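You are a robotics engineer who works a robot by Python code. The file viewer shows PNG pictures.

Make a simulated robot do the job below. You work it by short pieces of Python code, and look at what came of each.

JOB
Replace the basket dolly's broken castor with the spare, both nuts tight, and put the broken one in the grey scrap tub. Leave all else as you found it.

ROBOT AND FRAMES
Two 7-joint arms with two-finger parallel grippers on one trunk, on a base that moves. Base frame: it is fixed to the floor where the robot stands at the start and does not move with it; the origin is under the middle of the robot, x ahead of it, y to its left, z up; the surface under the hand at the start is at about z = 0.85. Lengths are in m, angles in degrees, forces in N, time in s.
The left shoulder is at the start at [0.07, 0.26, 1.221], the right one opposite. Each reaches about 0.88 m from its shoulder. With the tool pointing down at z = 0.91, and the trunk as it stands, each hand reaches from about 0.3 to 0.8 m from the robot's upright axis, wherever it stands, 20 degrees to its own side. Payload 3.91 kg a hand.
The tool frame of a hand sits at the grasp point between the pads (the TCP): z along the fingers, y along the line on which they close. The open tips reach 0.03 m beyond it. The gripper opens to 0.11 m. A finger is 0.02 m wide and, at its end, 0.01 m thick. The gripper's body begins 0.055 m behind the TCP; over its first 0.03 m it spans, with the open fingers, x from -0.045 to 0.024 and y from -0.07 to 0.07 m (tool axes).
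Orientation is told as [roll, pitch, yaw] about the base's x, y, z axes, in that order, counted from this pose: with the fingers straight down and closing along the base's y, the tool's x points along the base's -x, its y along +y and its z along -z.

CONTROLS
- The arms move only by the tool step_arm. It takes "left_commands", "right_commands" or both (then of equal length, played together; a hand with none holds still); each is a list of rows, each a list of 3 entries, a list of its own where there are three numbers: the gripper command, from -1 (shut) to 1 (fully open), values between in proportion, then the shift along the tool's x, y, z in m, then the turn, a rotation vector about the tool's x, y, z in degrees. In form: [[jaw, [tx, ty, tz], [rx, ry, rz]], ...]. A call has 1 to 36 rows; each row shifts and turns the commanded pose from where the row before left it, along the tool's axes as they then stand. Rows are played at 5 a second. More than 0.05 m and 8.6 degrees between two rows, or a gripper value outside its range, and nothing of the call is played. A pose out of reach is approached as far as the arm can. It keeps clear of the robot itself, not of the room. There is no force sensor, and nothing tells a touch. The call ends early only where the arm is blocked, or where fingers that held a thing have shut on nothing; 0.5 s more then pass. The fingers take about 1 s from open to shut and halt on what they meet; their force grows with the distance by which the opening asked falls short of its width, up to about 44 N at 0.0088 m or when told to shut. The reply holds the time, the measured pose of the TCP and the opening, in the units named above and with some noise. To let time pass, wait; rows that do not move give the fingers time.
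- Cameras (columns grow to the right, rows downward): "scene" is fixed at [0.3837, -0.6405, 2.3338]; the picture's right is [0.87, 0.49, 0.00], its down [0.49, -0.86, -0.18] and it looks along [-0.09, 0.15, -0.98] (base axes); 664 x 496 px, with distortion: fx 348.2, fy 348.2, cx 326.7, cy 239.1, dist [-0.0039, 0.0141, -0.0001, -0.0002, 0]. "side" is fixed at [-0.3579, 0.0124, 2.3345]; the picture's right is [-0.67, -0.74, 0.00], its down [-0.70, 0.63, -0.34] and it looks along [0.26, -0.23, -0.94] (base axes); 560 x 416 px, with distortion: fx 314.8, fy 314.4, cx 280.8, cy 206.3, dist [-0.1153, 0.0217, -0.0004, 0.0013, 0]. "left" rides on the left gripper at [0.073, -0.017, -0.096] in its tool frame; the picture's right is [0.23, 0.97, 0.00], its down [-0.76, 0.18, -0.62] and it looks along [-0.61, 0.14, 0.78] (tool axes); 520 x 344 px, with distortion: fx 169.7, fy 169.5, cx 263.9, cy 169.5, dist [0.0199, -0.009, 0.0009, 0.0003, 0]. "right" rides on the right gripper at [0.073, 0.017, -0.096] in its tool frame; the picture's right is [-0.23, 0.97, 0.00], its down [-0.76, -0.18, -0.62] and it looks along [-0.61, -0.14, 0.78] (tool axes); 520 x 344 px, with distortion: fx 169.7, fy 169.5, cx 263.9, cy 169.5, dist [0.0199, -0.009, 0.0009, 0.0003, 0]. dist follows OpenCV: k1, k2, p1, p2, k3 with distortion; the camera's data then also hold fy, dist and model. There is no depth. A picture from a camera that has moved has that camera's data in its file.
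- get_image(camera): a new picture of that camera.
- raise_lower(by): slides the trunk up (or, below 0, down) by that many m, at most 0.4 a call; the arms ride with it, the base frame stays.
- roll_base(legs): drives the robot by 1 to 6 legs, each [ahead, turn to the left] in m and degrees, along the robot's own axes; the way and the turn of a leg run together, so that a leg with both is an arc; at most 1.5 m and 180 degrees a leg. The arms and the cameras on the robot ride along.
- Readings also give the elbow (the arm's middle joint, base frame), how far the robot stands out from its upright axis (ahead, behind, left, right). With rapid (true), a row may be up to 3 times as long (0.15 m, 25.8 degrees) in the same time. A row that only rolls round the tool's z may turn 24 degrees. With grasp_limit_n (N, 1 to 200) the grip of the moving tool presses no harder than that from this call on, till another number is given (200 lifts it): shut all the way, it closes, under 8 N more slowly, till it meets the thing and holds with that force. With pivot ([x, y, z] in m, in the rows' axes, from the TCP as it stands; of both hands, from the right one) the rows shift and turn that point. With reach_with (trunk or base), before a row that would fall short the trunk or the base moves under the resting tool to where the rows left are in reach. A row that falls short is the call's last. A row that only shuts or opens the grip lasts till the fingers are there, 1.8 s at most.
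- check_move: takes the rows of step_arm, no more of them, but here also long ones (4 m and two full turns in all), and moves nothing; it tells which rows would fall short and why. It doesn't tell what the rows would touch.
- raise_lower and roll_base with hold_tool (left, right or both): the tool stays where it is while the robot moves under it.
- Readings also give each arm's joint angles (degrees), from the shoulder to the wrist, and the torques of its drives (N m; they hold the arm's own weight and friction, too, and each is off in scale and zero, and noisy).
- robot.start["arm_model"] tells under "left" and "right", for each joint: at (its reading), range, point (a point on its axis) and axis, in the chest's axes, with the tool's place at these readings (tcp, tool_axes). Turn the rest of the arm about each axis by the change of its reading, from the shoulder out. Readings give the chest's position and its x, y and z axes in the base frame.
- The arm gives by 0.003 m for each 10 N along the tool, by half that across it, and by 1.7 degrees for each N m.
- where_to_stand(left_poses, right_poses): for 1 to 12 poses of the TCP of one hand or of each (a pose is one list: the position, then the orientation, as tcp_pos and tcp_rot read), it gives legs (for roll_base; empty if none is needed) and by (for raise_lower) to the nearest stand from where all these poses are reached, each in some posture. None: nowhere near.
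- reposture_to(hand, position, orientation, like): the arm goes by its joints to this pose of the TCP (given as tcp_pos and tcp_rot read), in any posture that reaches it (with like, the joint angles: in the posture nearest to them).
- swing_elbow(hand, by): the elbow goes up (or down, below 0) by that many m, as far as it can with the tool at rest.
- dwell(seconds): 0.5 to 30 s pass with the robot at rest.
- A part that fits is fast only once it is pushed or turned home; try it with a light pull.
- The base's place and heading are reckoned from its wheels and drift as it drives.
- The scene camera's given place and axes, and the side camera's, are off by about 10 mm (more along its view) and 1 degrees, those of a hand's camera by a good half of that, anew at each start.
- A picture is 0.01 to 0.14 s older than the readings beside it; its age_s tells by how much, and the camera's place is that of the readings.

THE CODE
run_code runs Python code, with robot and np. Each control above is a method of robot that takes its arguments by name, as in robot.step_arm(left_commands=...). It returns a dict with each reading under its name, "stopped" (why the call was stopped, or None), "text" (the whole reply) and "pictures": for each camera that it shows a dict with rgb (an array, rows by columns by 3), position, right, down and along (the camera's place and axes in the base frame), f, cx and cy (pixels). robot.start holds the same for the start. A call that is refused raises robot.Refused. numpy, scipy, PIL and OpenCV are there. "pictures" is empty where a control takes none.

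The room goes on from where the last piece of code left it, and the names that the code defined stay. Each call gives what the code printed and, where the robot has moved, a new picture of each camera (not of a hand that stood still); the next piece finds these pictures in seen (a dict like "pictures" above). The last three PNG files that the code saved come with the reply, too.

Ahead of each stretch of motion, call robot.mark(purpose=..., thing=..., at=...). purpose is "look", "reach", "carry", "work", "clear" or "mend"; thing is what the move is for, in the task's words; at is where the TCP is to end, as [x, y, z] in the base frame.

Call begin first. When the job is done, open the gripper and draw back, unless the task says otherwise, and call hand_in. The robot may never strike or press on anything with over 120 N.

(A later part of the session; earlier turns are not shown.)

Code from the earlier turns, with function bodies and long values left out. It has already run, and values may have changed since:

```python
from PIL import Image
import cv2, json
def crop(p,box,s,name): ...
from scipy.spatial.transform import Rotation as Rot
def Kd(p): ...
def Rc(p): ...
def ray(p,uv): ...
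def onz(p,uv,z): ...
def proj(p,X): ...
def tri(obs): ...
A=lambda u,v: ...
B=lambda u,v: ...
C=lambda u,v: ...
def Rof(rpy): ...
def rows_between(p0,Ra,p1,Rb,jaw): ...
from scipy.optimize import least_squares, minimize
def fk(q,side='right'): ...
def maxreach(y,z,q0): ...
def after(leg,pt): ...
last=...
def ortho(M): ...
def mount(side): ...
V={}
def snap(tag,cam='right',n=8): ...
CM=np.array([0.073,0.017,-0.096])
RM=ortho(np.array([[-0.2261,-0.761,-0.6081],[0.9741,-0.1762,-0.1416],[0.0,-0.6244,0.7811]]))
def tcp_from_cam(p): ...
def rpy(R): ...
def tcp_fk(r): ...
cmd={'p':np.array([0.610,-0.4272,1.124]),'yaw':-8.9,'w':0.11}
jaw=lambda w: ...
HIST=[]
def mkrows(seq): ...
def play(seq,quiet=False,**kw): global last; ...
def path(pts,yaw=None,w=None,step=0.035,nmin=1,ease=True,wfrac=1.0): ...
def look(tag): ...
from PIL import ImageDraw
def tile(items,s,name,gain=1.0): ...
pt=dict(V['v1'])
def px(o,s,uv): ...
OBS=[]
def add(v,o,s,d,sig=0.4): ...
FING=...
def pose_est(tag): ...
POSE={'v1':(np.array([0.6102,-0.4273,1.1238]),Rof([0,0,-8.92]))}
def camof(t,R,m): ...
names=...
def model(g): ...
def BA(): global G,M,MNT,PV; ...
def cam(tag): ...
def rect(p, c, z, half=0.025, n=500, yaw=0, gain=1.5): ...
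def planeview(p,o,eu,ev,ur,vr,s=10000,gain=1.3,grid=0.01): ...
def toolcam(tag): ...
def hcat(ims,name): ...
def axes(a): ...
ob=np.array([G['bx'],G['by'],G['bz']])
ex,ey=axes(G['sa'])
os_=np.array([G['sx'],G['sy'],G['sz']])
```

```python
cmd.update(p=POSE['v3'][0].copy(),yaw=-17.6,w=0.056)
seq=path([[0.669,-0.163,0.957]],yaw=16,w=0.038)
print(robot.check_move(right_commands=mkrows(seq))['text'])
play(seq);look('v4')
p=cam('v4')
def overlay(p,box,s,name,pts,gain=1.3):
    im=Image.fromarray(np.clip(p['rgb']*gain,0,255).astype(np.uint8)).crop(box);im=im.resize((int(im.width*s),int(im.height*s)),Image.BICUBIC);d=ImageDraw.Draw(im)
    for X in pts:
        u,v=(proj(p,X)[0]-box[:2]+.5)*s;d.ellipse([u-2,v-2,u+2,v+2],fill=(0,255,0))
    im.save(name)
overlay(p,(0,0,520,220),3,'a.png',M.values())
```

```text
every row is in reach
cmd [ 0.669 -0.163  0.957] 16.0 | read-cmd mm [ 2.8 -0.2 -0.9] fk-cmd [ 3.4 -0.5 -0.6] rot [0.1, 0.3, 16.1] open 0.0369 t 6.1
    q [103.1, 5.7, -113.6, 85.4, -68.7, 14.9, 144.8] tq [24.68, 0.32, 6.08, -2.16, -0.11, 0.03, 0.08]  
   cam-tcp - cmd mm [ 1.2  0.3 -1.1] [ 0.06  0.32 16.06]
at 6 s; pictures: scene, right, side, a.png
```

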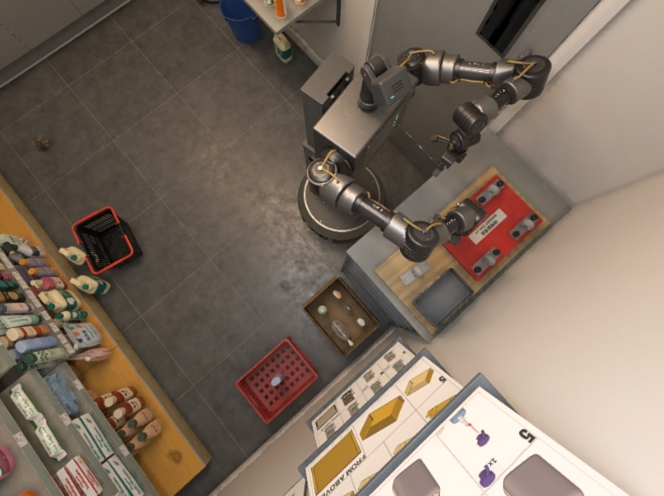

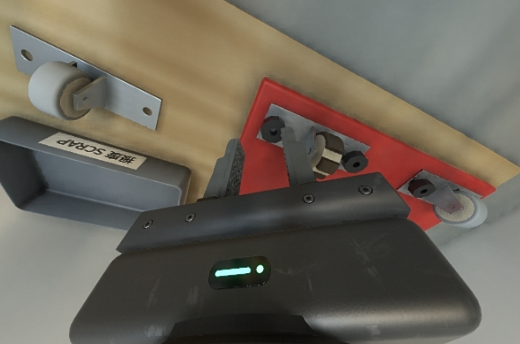

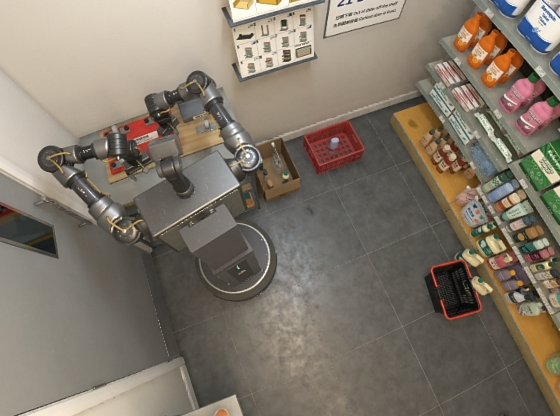

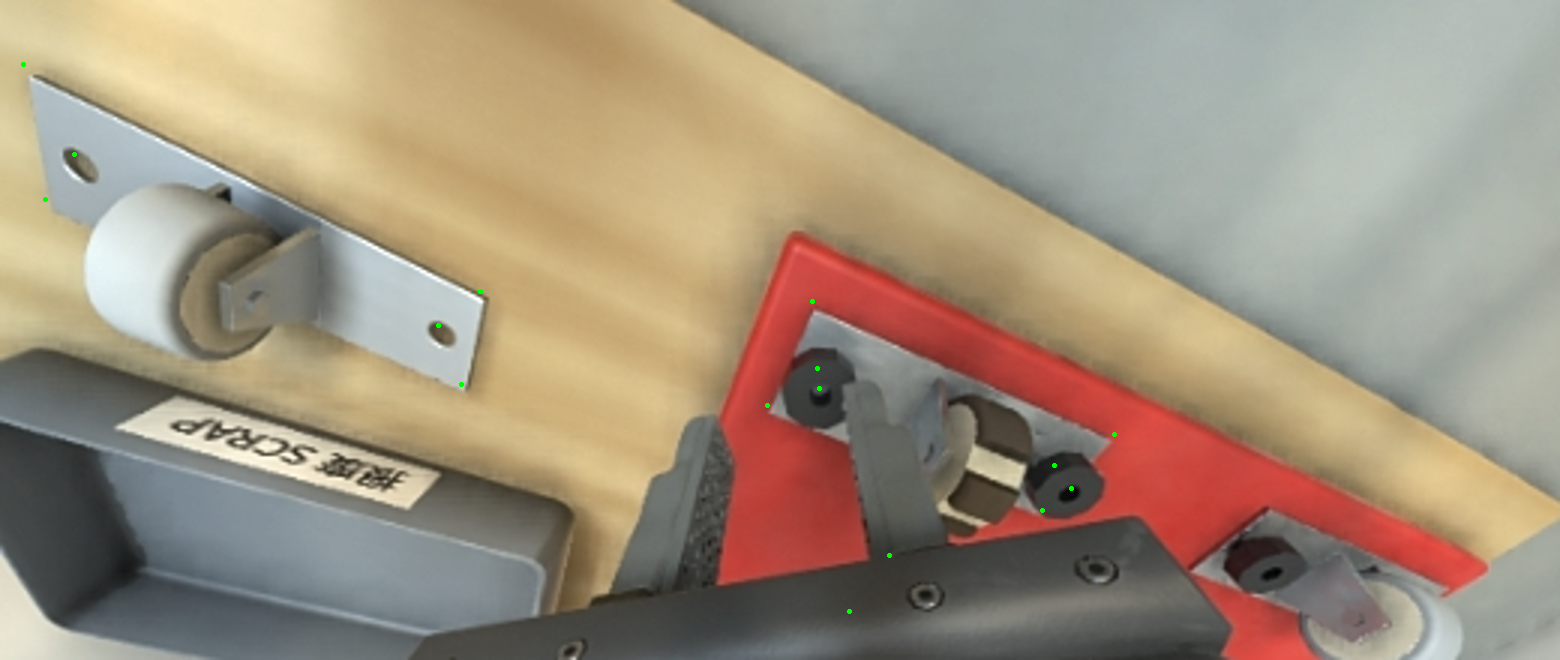

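```python
print(tcp_from_cam(seen['right'])[0],tcp_from_cam(V['v4'])[0],V['v4']['sd'],V['v3']['sd'],V['v2']['sd'])
for i in range(3):
    g=robot.get_image(camera='right');print(g['taken'],tcp_from_cam(g['pictures']['right'])[0],rpy(tcp_from_cam(g['pictures']['right'])[1]),g['pictures']['right']['age_s'])
tile([(V['v4'],(245,95,315,165)),(V['v4'],(310,120,380,190))],10,'a.png',1.6)
tile([(V['v4'],(0,15,70,85)),(V['v4'],(110,75,180,145))],10,'b.png',1.2)
tile([(V['v4'],(213,130,253,170)),(V['v4'],(272,118,312,158))],12,'c.png',1.4)
```

```text
[ 0.6702 -0.1627  0.9559] [ 0.6702 -0.1627  0.9559] [0. 0. 0.] [0. 0. 0.] [0. 0. 0.]
 [ 0.6702 -0.1627  0.9559] [ 0.0621  0.3165 16.0623] 0.111
 [ 0.6702 -0.1627  0.9559] [ 0.0621  0.3165 16.0623] 0.111
 [ 0.6702 -0.1627  0.9559] [ 0.0621  0.3165 16.0623] 0.111
at 6 s; pictures: a.png, b.png, c.png
```

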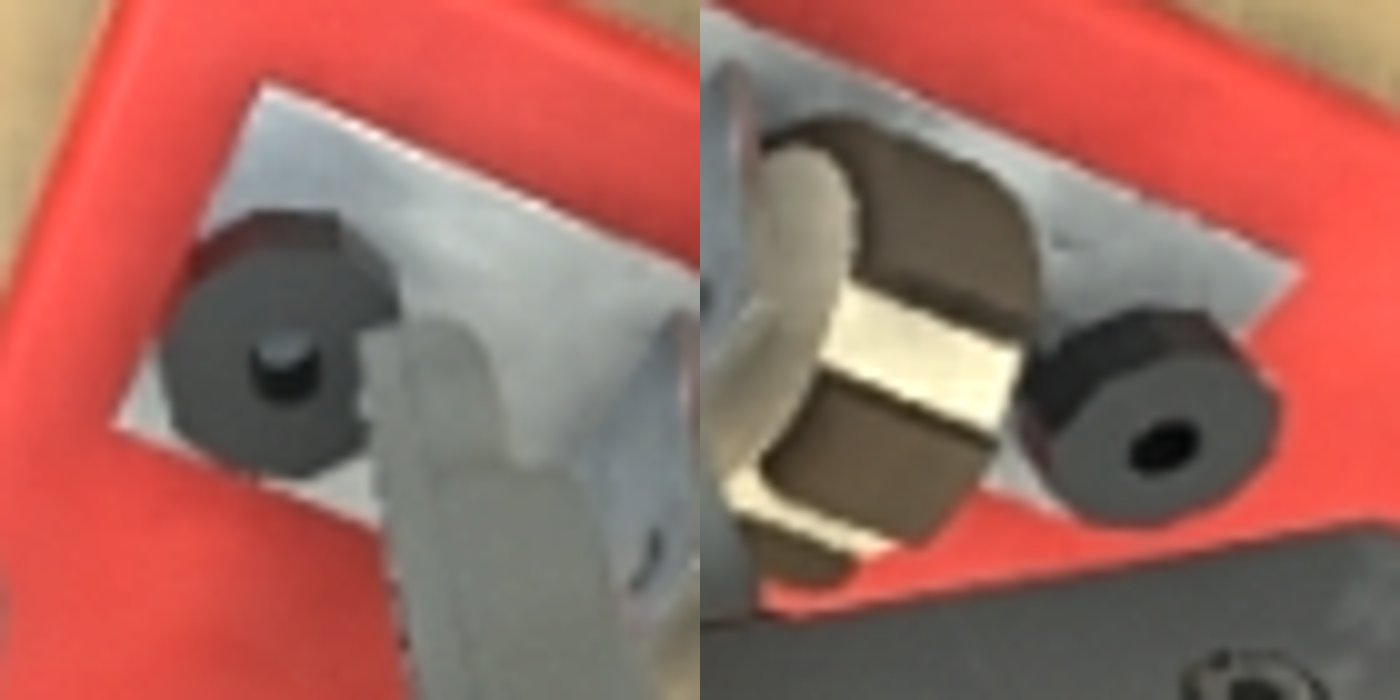

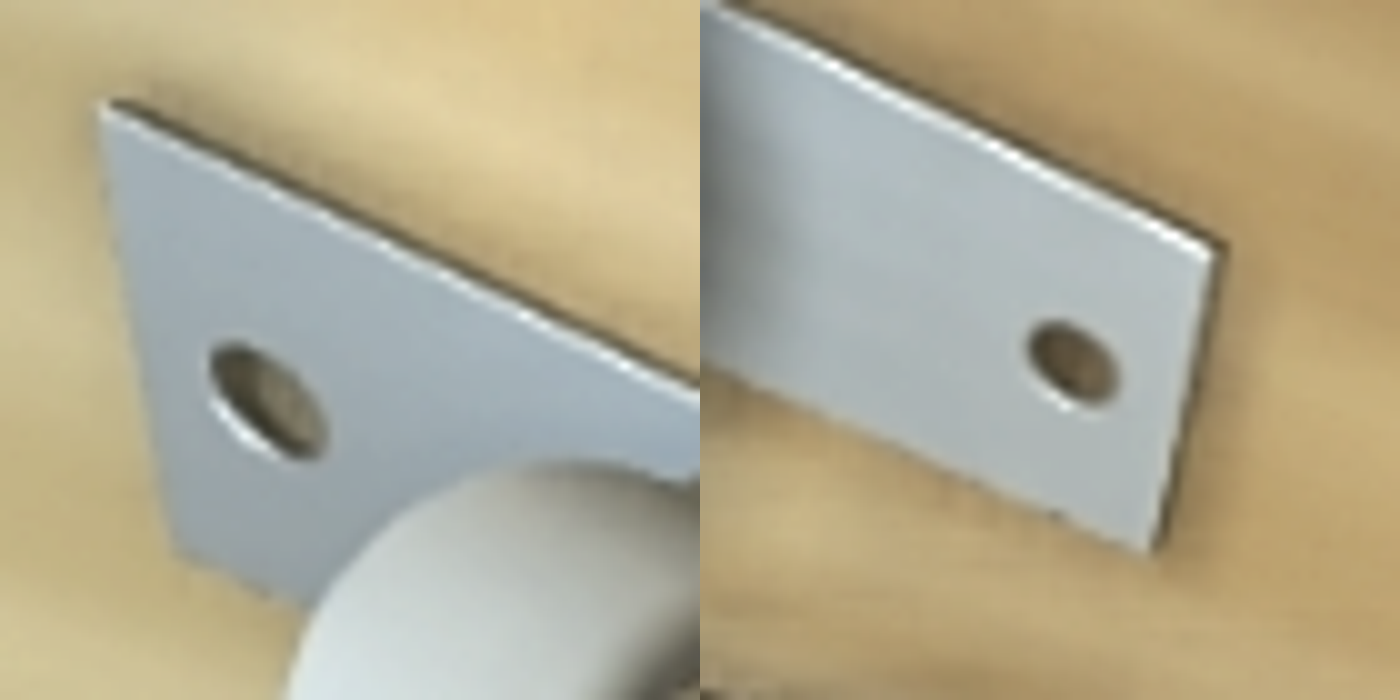

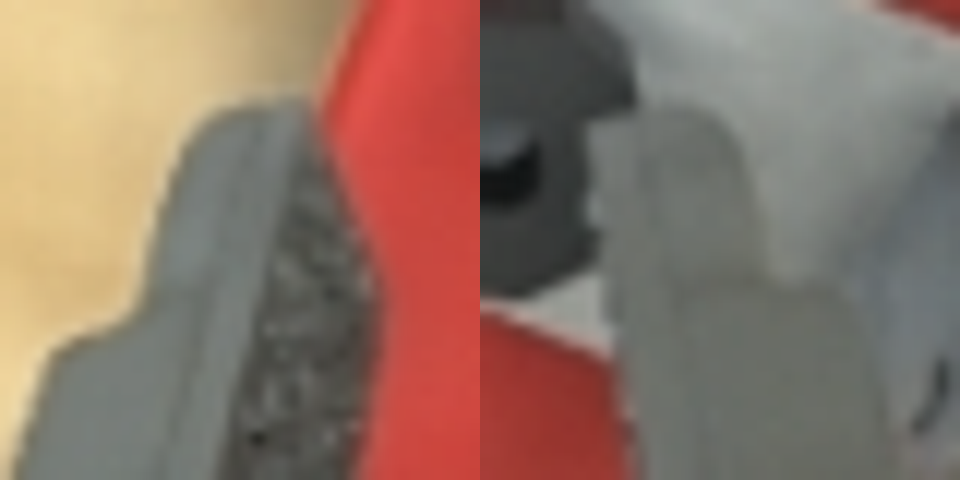

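```python
add('v4',(245,95),10,dict(bNR=(264,80),bFR=(110,428)));add('v4',(245,95),10,dict(nR=(286,367)),.25)
add('v4',(310,120),10,dict(bNL=(1307-700,268)));add('v4',(310,120),10,dict(nL=(1165-700,447)),.25)
add('v4',(0,15),10,dict(sNR=(99,101),sFR=(174,553),shR=(267,403)))
add('v4',(110,75),10,dict(sNL=(1216-700,252),sFL=(1151-700,555),shL=(1072-700,366)))
FING+=[(0.0372,-1,1,px((213,130),12,(312,96))),(0.0372,-1,-1,px((213,130),12,(389,300))),(0.0372,1,1,px((272,118),12,(583-480,122)))]
POSE['v4']=pose_est('v4')
s=BA()
for v in PV: print(v,(PV[v][0]-POSE[v][0])*1e3,(PV[v][0]-tcp_from_cam(V[v])[0])*1e3,rpy(PV[v][1])-rpy(POSE[v][1]))
for v,k,uv,sg in OBS: print(v,k,(proj(cam(v),M[k])[0]-uv).round(2),end='; ')
print([ (proj(toolcam('v1'),[sx*G['fw'],sy*w/2,.03])[0]-uv).round(2).tolist() for w,sy,sx,uv in FING])
print([h[1]['chest position'] for h in HIST],[h[1]['chest axes'][2] for h in HIST])
```

```text
rms 0.6893143376032309 mount [  1.6875   2.8929 -10.0638] [-0.0603 -0.1357  0.2442] sd [0.5439 0.4233 0.4504] [0.1203 0.1926 0.1675]
{'bx': (0.6924, 0.0011), 'by': (-0.0988, 0.0006), 'bz': (0.8789, 0.0013), 'ba': (-20.3135, 0.1892), 'sx': (0.6443, 0.0008), 'sy': (-0.3486, 0.0006), 'sz': (0.8611, 0.001), 'sa': (-27.8562, 0.208), 'L': (0.1356, 0.0005), 'W': (0.0434, 0.0003), 'D': (0.1119, 0.0005), 'nh': (0.0167, 0.0004), 'lx': (0.7706, 0.0019), 'ly': (-0.1075, 0.0011), 'lz': (0.8766, 0.0021), 'l2x': (0.814, 0.0022), 'l2y': (-0.1226, 0.0011), 'fw': (0.0095, 0.0002)}
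nR [ 0.673  -0.1513  0.8956] nL [ 0.7119 -0.0463  0.8956]
v1 [ 0.3532 -0.1195  0.1059] [0.6363 0.0561 0.2186] [-0.0003 -0.016  -0.042 ]
v2 [-0.2516  0.3777  0.3242] [ 0.2369 -0.7323  2.0779] [0.014  0.0126 0.0126]
v3 [ 0.7698  0.0745 -0.5392] [ 0.1239  0.0525 -0.2237] [-0.0152 -0.0092  0.042 ]
v4 [-1.8735 -0.3026 -0.009 ] [-0.6233 -0.7581  0.2424] [ 0.0116  0.0124 -0.0301]
v1 sNR [-0.12 -0.1 ]; v1 sNL [ 0.18 -0.15]; v1 sFL [-0.29  0.37]; v1 sFR [-0.07  0.13]; v1 shR [0.07 0.07]; v1 shL [ 0.01 -0.07]; v1 bNR [ 0.54 -0.08]; v1 bNL [0.03 0.32]; v1 bFR [ 0.16 -0.04]; v1 nR [-0.27 -0.05]; v1 nL [-0.15  0.17]; v2 sNR [-0.51 -0.1 ]; v2 sNL [ 0.05 -0.23]; v2 sFL [-0.03 -0.24]; v2 sFR [ 0.14 -0.01]; v2 shR [0.01 0.41]; v2 shL [0.05 0.4 ]; v2 bNR [ 0.42 -0.11]; v2 bNL [ 0.06 -0.17]; v2 bFR [-0.08 -0.27]; v2 lNR [0.05 0.25]; v2 lFR [ 0.02 -0.03]; v3 sNR [-0.63  0.33]; v3 sNL [0.22 0.27]; v3 sFL [-0.02 -0.21]; v3 sFR [ 0.2  -0.23]; v3 shR [0.58 0.04]; v3 shL [0.32 0.41]; v3 bNR [-0.04 -0.27]; v3 bNL [-0.37 -0.21]; v3 bFR [ 0.07 -0.04]; v3 lNR [-0.06 -0.25]; v3 lFR [-0.02  0.03]; v3 nR [0.1  0.19]; v3 nL [-0.04 -0.04]; v2 nR [0.   0.05]; v2 nL [-0.04  0.03]; v4 bNR [-0.2   0.15]; v4 bFR [ 0.2  -0.36]; v4 nR [-0.21  0.16]; v4 bNL [ 0.04 -0.07]; v4 nL [ 0.08 -0.  ]; v4 sNR [-0.25  0.12]; v4 sFR [-0.   -0.33]; v4 shR [ 0.22 -0.26]; v4 sNL [-0.14 -0.01]; v4 sFL [0.03 0.16]; v4 shL [ 0.21 -0.33]; [[-0.4, -0.06], [0.03, 0.37], [-0.03, -0.03], [0.01, -0.42], [-0.11, -0.06], [0.41, 0.25], [0.14, -0.0], [-0.15, -1.19], [0.26, -0.14], [0.18, 0.13], [-0.08, 0.39], [0.03, -0.22], [-0.03, 0.04], [-0.38, 0.64]]
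[[0.1392, -0.0097, 1.2212], [0.137, -0.0085, 1.2218], [0.1396, -0.0103, 1.2208]] [[0.0005, -0.0001, 1.0], [-0.0001, 0.0001, 1.0], [0.0003, 0.0002, 1.0]]
at 6 s; pictures: none, as the robot has not moved
```

```python
play(path([[0.6725,-0.1515,0.937],[0.6725,-0.151,0.913]],step=0.02));look('v5')
print(last['chest position'],last['robot x, y, heading'])
def intool(tag,uv,ztool):
    return onz(toolcam(tag),uv,ztool)
def toolrect(tag,zt,half=0.025,s=10000,gain=2.0):
    # view of plane z_tool=zt ; right=+y tool, up=+x tool
    return planeview(toolcam(tag),[0,0,zt],[0,1,0],[1,0,0],(-half,half),(-half,half),s=s,gain=gain)
overlay(cam('v5'),(190,90,400,210),6,'a.png',M.values())
toolrect('v5',tcp_from_cam(V['v5'])[0][2]-M['nR'][2],s=15000).save('b.png')
```

```text
cmd [ 0.6725 -0.151   0.913 ] 16.0 | read-cmd mm [ 1.8 -0.7 -0.2] fk-cmd [ 2.2 -1.7 -1.2] rot [0.1, 0.3, 16.1] open 0.0371 t 7.3
    q [98.1, 3.3, -115.1, 81.5, -66.8, 11.8, 143.8] tq [23.96, 0.02, 5.87, -1.7, 0.09, -0.1, 0.06]  
   cam-tcp - cmd mm [ 1.  -0.8 -1.5] [ 0.08  0.31 16.07]
[0.1394, -0.0105, 1.2209] [0.1361, -0.0042, -8.9]
at 7 s; pictures: scene, right, side, a.png, b.png
```

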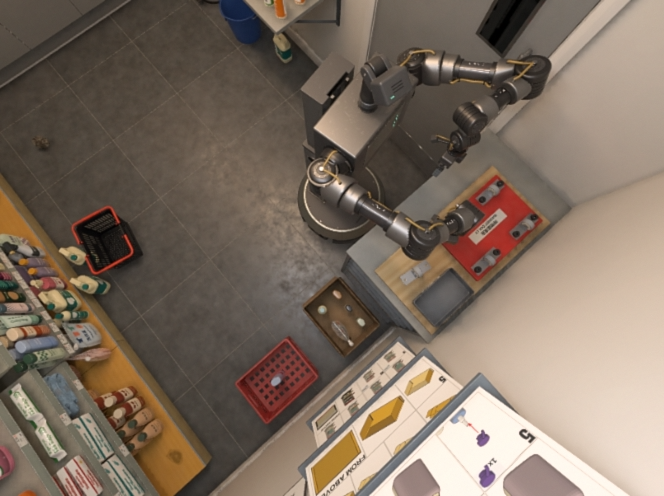

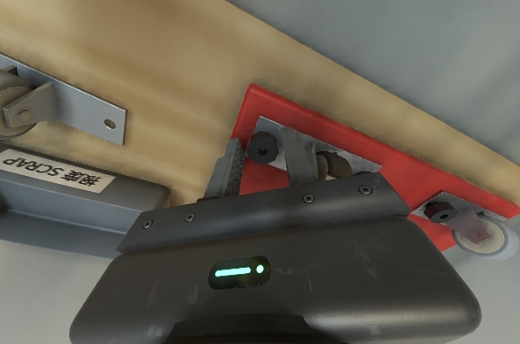

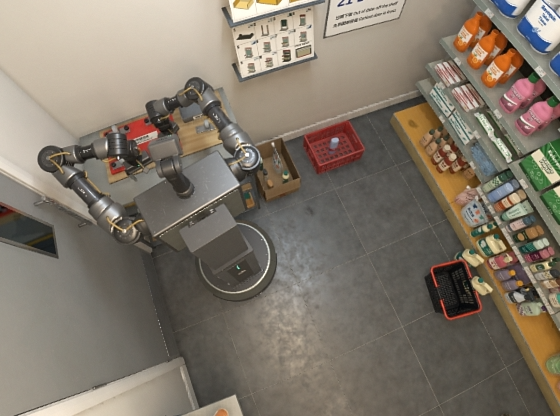

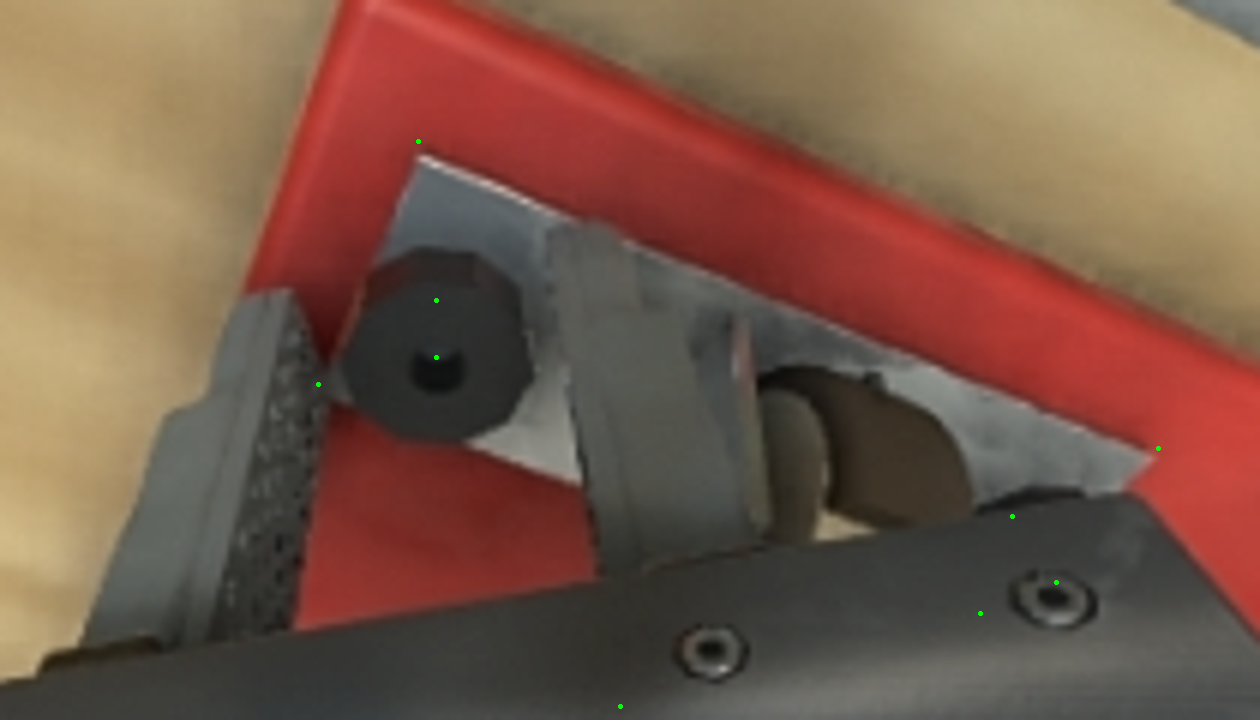

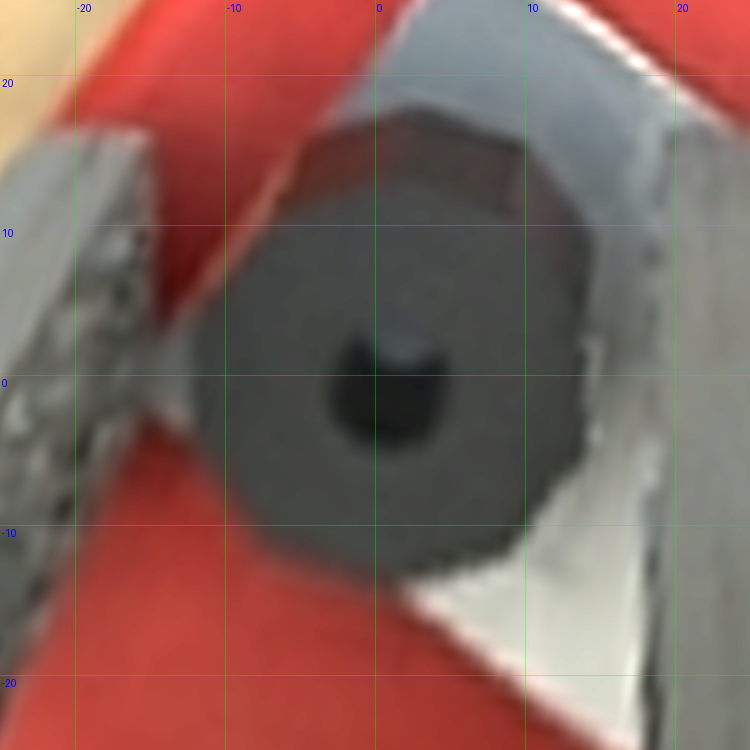

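```python
add('v5',(190,90),6,dict(bNR=(418,154),bNL=(1158,457)))
OBS.append(('v5','nR',tuple(proj(toolcam('v5'),[-0.0009,0.0008,tcp_from_cam(V['v5'])[0][2]-M['nR'][2]])[0]),.2))
tile([(V['v5'],(80,95,140,155))],12,'a.png')
for v in('v2','v3','v4','v5'):POSE[v]=tcp_from_cam(V[v])
s=BA()
for v in PV: print(v,(PV[v][0]-POSE[v][0])*1e3,(PV[v][0]-V[v].get('cmd',{'p':0})['p'])*1e3)
t,R=PV['v5'];print('nut in tool',R.T@(M['nR']-t)*1e3,'base',(M['nR']-t)*1e3)
```

```text
rms 0.6714449056136689 mount [ 2.1025  2.7626 -9.8656] [-0.1105 -0.3086  0.2385] sd [0.516  0.3831 0.4359] [0.1119 0.1723 0.1418]
{'bx': (0.6927, 0.0007), 'by': (-0.0985, 0.0005), 'bz': (0.8791, 0.001), 'ba': (-20.3295, 0.1609), 'sx': (0.6447, 0.0007), 'sy': (-0.3481, 0.0005), 'sz': (0.8608, 0.0009), 'sa': (-27.9046, 0.1818), 'L': (0.1355, 0.0005), 'W': (0.0434, 0.0003), 'D': (0.1118, 0.0004), 'nh': (0.0168, 0.0003), 'lx': (0.7708, 0.0016), 'ly': (-0.1072, 0.0011), 'lz': (0.8769, 0.002), 'l2x': (0.8143, 0.0019), 'l2y': (-0.1223, 0.001), 'fw': (0.0095, 0.0002)}
nR [ 0.6733 -0.1509  0.8959] nL [ 0.7121 -0.046   0.8959]
v1 [ 0.0785  0.1197 -0.0379] [ 610.2785 -427.1803 1123.7621]
v2 [ 0.2605 -0.1845  1.7366] [ 1.46    0.3524 -0.5685]
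v3 [ 0.2729  0.4212 -0.4427] [ -2.8551 -34.9992   8.0402]
v4 [-0.2905 -0.3265  0.1196] [ 0.9239 -0.012  -1.0004]
v5 [-0.3691  0.0079 -0.2556] [ 0.6476 -0.8353 -1.7721]
nut in tool [-0.4759  0.8578 15.3496] base [  0.1342   0.9538 -15.3508]
at 7 s; pictures: a.png
```

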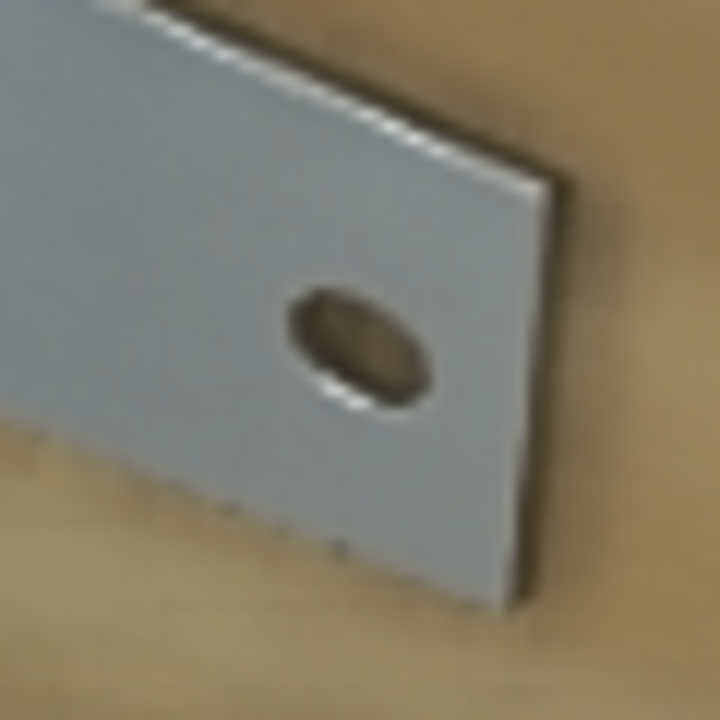

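```python
add('v5',(80,95),12,dict(sNL=(551,185),sFL=(504,615),shL=(358,351)))
def play(seq,tilt=None,**kw):
    global last
    rows=mkrows(seq)
    if tilt is not None:
        rows[0][2]=(np.array(rows[0][2])+Rof([0,0,cmd['yaw']]).T@np.r_[tilt,0]).tolist()
    r=robot.step_arm(right_commands=rows,**kw);last=r
    cmd.update(p=np.array(seq[-1][0],float),yaw=seq[-1][1],w=seq[-1][2]);HIST.append((dict(cmd),{k:v for k,v in r.items() if k!='pictures'}))
    f,Rf=tcp_fk(r)
    print('cmd',cmd['p'],round(cmd['yaw'],1),'| read-cmd mm',((r['right_tcp_pos']-cmd['p'])*1e3).round(1),'fk-cmd',((f-cmd['p'])*1e3).round(1),'rot',r['right_tcp_rot'],'dyaw %.1f'%((r['right_tcp_rot'][2]-cmd['yaw']+180)%360-180),'open',r['right_opening'],'t',r['clock'])
    print('    q',r['right_joint angles'],'tq',r['right_joint torques'],'chest',r['chest position'],'STOP' if r['stopped'] else '',r['stopped'] or '')
    if r['stopped'] or 'short' in r['text']:
        print(r['text']);raise RuntimeError('stopped')
    return r
def roll(to,step=24,dz=0,w=None):
    n=int(np.ceil(abs(to-cmd['yaw'])/step-1e-9));w=cmd['w'] if w is None else w
    return [(cmd['p']+[0,0,dz*i/n],cmd['yaw']+(to-cmd['yaw'])*i/n,w) for i in range(1,n+1)]
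q=np.array([0.6726,-0.1501,0.914])
play([(q,16,0.031),(q,16,0)],tilt=[-0.08,-0.3]);look('g1')
robot.mark(purpose='work',thing="right nut of the broken castor",at=q.tolist())
play(roll(88,step=12));look('g2')
tile([(V['g1'],(200,90,340,200)),(V['g2'],(200,90,340,200))],5,'a.png',1.6)
hcat([toolrect('g1',0.0163,s=12000),toolrect('g2',0.0163,s=12000)],'b.png')
overlay(cam('g2'),(100,0,420,220),4,'c.png',M.values())
```

```text
cmd [ 0.6726 -0.1501  0.914 ] 16 | read-cmd mm [ 1.1 -0.6 -1.5] fk-cmd [ 1.9 -0.9 -1. ] rot [0.0, -0.2, 16.1] dyaw 0.1 open 0.0265 t 8.0
    q [98.2, 3.5, -114.8, 82.2, -66.6, 11.2, 144.2] tq [23.9, 0.71, 6.38, -1.58, -0.01, 0.0, 0.08] chest [0.1396, -0.0106, 1.2208]  
   cam-tcp - cmd mm [ 1.5  0.  -1.7] [ 0.17 -0.07 16.02]
cmd [ 0.6726 -0.1501  0.914 ] 88.0 | read-cmd mm [ 0.7  0.4 -1.5] fk-cmd [ 2.  -1.1 -0.6] rot [0.1, -0.2, 88.2] dyaw 0.2 open 0.0264 t 9.6
    q [104.5, 0.2, -127.3, 84.5, -53.8, 17.9, 78.1] tq [25.14, 1.92, 4.01, -3.15, -0.5, -0.57, 0.0] chest [0.1391, -0.01, 1.2206]  
   cam-tcp - cmd mm [ 0.9  1.5 -2.6] [ 0.18 -0.2  88.06]
at 10 s; pictures: scene, right, side, a.png, b.png, c.png
```

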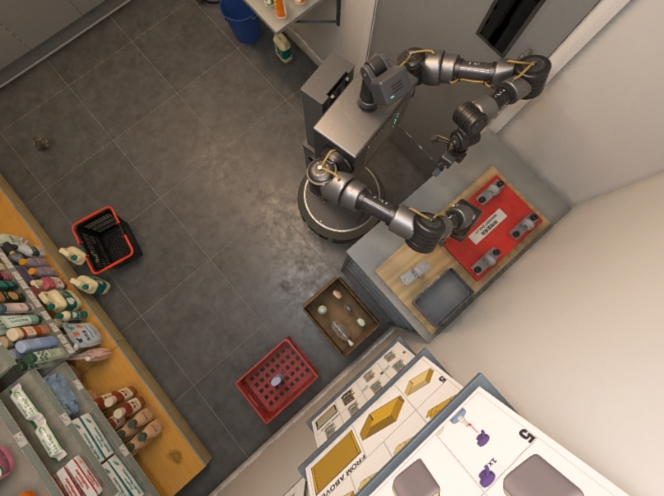

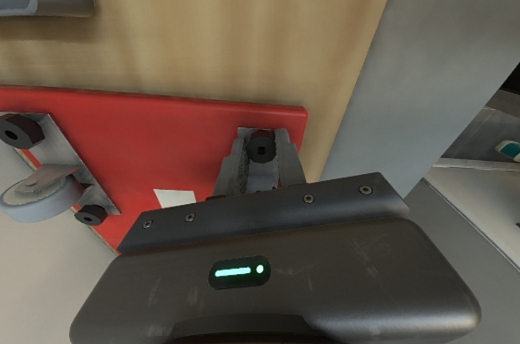

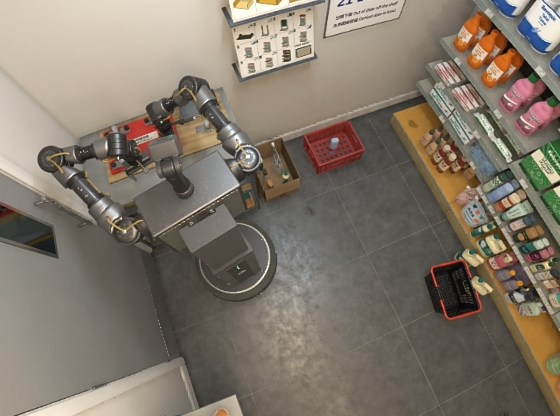

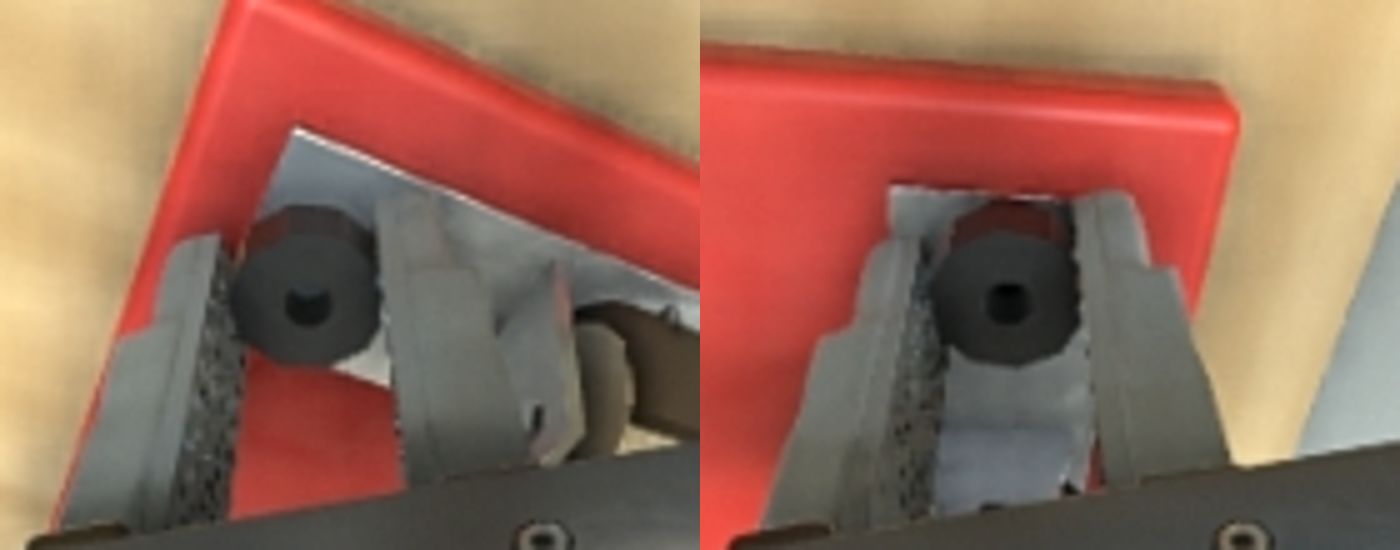

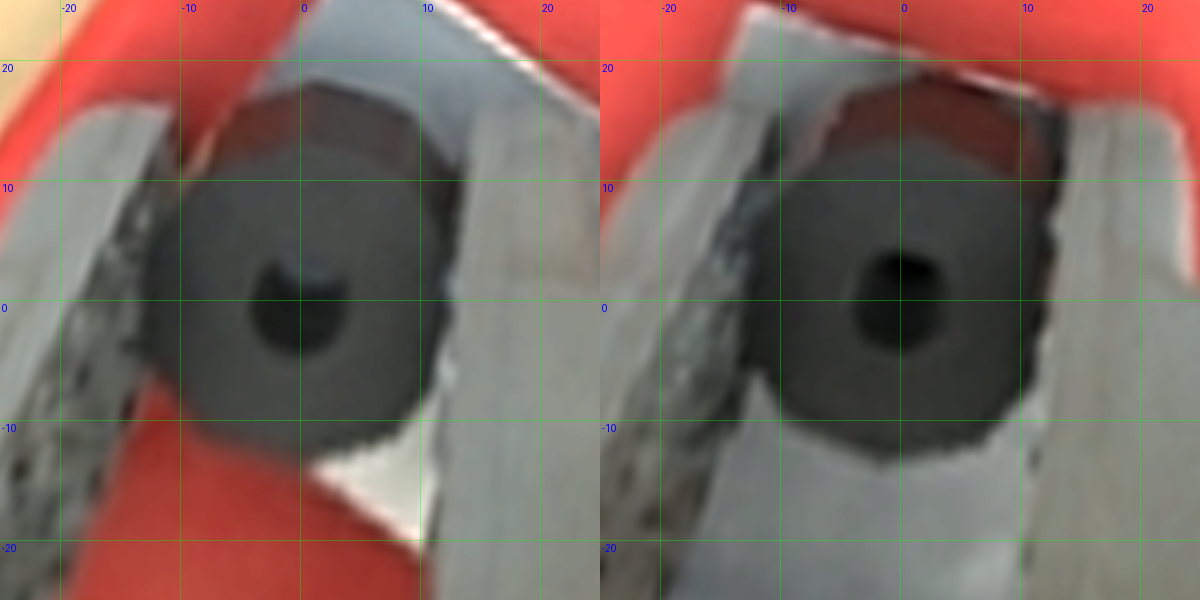

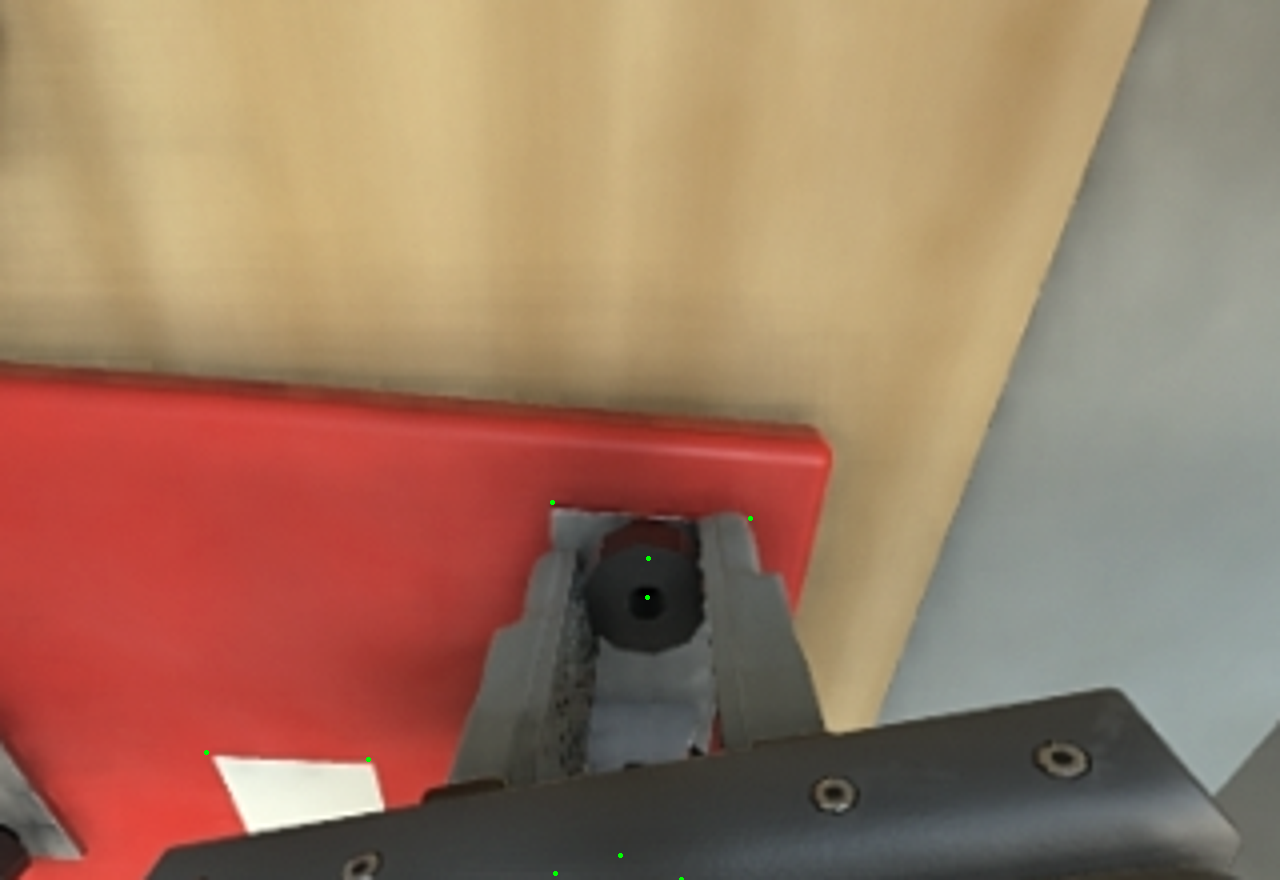

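```python
RAPID={}
def turn(to,dz=0,step=24):
    seq=roll(to,step=step,dz=dz)
    try: return play(seq,**RAPID) if dz else play(seq)
    except robot.Refused as e:
        print('refused:',e);RAPID['rapid']=True;return play(seq,rapid=True)
turn(196,dz=0.001);look('g3')
turn(304,dz=0.001);look('g4')
hcat([toolrect('g3',0.0163,s=12000),toolrect('g4',0.0163,s=12000)],'a.png')
overlay(cam('g3'),(0,0,520,260),3,'b.png',M.values())
overlay(cam('g4'),(0,0,520,260),3,'c.png',M.values())
```

```text
cmd [ 0.6726 -0.1501  0.915 ] 196.0 | read-cmd mm [ 0.3  0.2 -2.3] fk-cmd [-0.9 -0.4 -3.2] rot [-0.1, -0.2, -163.7] dyaw 0.3 open 0.0264 t 11.1
    q [105.1, -0.4, -128.9, 84.8, -52.2, 18.6, -29.0] tq [24.92, 1.89, 4.28, -4.31, -0.18, -0.82, 0.02] chest [0.1372, -0.009, 1.2204]  
   cam-tcp - cmd mm [-1.4 -0.9 -3. ] [  -0.06   -0.11 -163.87]
cmd [ 0.6726 -0.1501  0.916 ] 304.0 | read-cmd mm [ 0.7 -1.1 -2. ] fk-cmd [ 1.3 -1.5 -2.6] rot [0.0, -0.1, -55.7] dyaw 0.3 open 0.0264 t 12.5
    q [104.6, 0.0, -127.4, 84.6, -53.9, 17.8, -137.7] tq [25.11, 0.1, 6.16, -2.48, 0.37, 0.33, 0.04] chest [0.1389, -0.0106, 1.2209]  
   cam-tcp - cmd mm [ 1.1 -1.4 -3. ] [  0.01  -0.08 -55.7 ]
at 12 s; pictures: scene, right, side, a.png, b.png, c.png
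```

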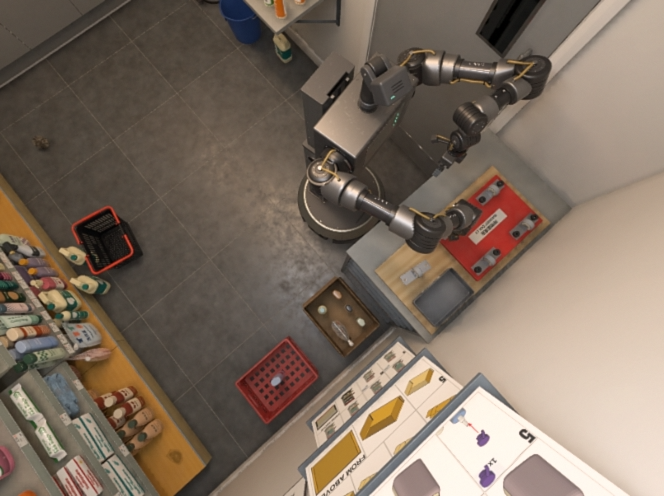

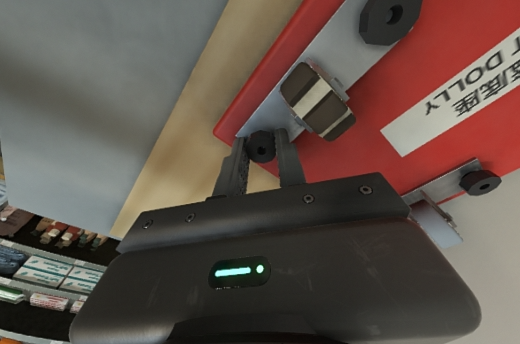

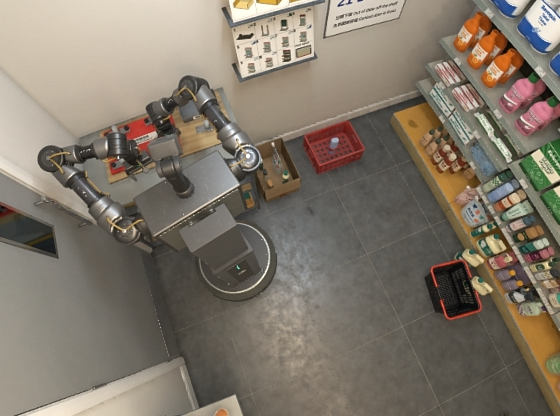

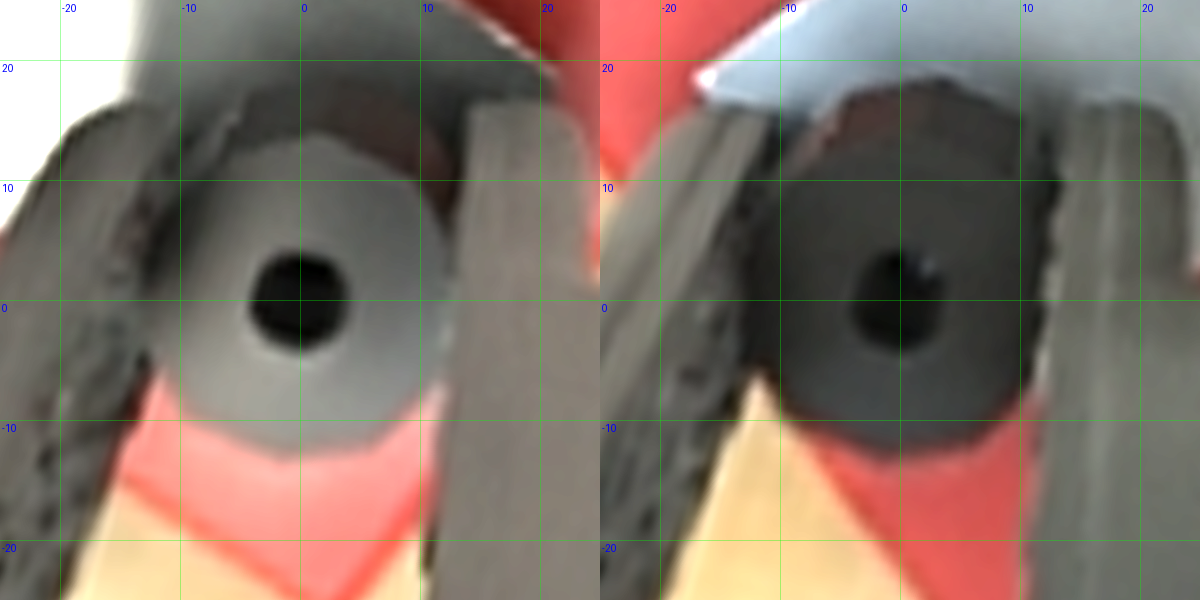

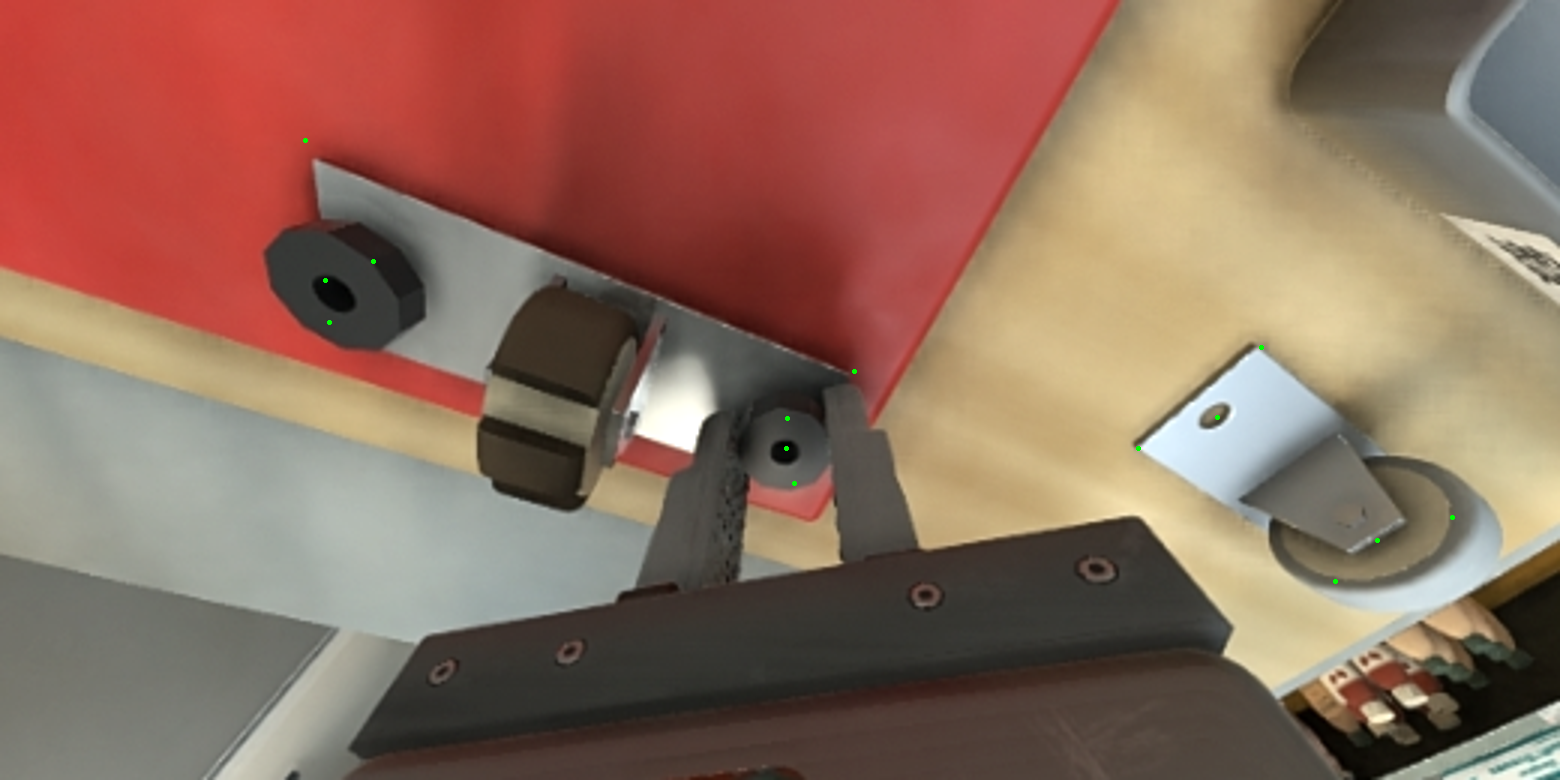

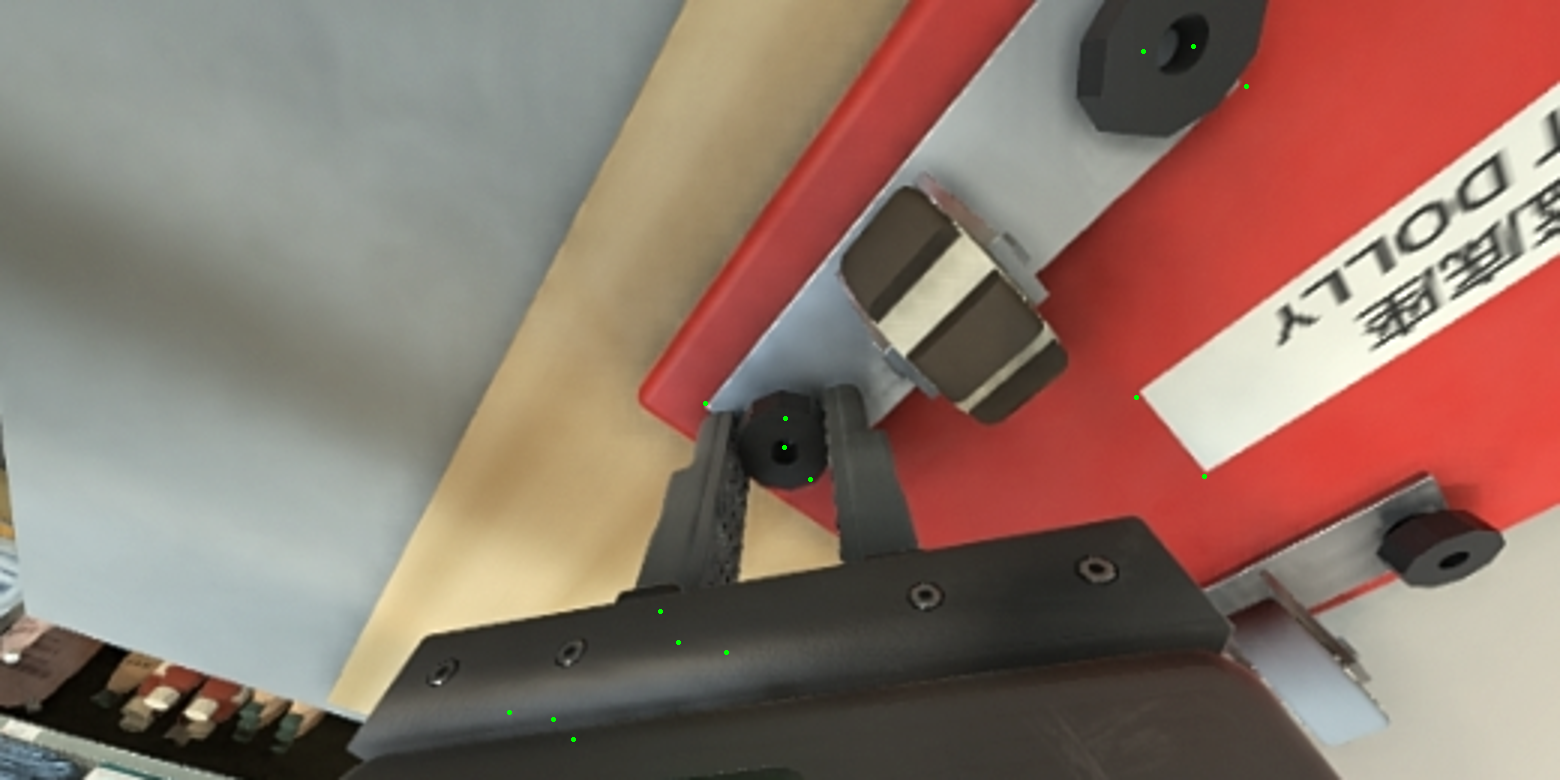

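```python
from scipy.ndimage import map_coordinates, gaussian_filter1d
def relpose(tag,obs,extra=None,pr=True):
    t0,R=tcp_from_cam(V[tag])
    def f(x):
        Rr=Rot.from_euler('z',x[3],degrees=True).as_matrix()@R;c=camof(t0+x[:3],Rr,MNT)
        return np.r_[np.ravel([proj(c,M[k] if isinstance(k,str) else k)[0]-uv for k,uv in obs]),x[:3]*10,x[3]*.01]
    s=least_squares(f,np.zeros(4),x_scale=[.001]*3+[1])
    if pr: print(tag,'tcp in model',t0+s.x[:3],'delta mm',(s.x[:3]*1e3).round(1),'dyaw',round(s.x[3],2),'res',s.fun[:-4].round(1))
    return s.x
pp=lambda o,s,d:[(k,px(o,s,uv)) for k,uv in d.items()]
relpose('g3',pp((0,0),3,dict(sFL=(1259,347),sNL=(1137,446),shL=(1214,414))))
relpose('g4',pp((0,0),3,dict(nL=(1184,43),bFL=(1240,85),lNR=(1140,392),lFR=(1206,472),bNR=(706,407))))
relpose('g2',pp((100,0),4,dict(bFR=(552,509),lNR=(374,763),lFR=(213,756))))
snap('s2','scene');snap('l2','left')
tile([(V['s1'],(455,165,555,285)),(V['s2'],(455,165,555,285))],7,'a.png')
tile([(V['l1'],(130,140,330,230)),(V['l2'],(130,140,330,230))],4,'b.png')
def shift(a,b,box):
    x0,y0,x1,y1=box;A_=cv2.cvtColor(a['rgb'],cv2.COLOR_RGB2GRAY).astype(np.float32);B_=cv2.cvtColor(b['rgb'],cv2.COLOR_RGB2GRAY).astype(np.float32)
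    w=np.array([[1,0,x0],[0,1,y0]],np.float32)
    cc,w=cv2.findTransformECC(A_[y0:y1,x0:x1],B_,w,cv2.MOTION_TRANSLATION,(3,100,1e-6),None,1)
    c=np.array([(x0+x1)/2,(y0+y1)/2]);d=w[:,2]-[x0,y0]
    return onz(a,c,0.885)[:2],(onz(a,c+d,0.885)-onz(a,c,0.885))[:2]*1e3,round(cc,2)
for b in[(474,175,508,208),(507,210,541,242)]:print(shift(V['s1'],V['s2'],b))
print(shift(V['l1'],V['l2'],(248,186,308,216)))
```

```text
g3 tcp in model [ 0.6703 -0.149   0.9152] delta mm [-0.9  2.   3.2] dyaw 0.98 res [-0.1 -0.2  0.1 -0.2  0.1  0.5]
g4 tcp in model [ 0.6729 -0.1505  0.9142] delta mm [-0.7  1.   1.2] dyaw -1.07 res [ 0.1  0.5  0.1 -0.9 -0.9  0.5  0.4 -0.1  0.3 -0.1]
g2 tcp in model [ 0.6728 -0.1518  0.9142] delta mm [-0.6 -3.2  2.8] dyaw -0.33 res [ 0.1 -0.  -0.2 -0.2  0.1  0.2]
(array([0.7711, 0.1213]), array([0.0079, 0.1478]), 1.0)
(array([0.9575, 0.051 ]), array([ 0.0006, -0.0888]), 1.0)
(array([0.7675, 0.1102]), array([-0.6787,  0.6244]), 0.99)
at 12 s; pictures: a.png, b.png
```

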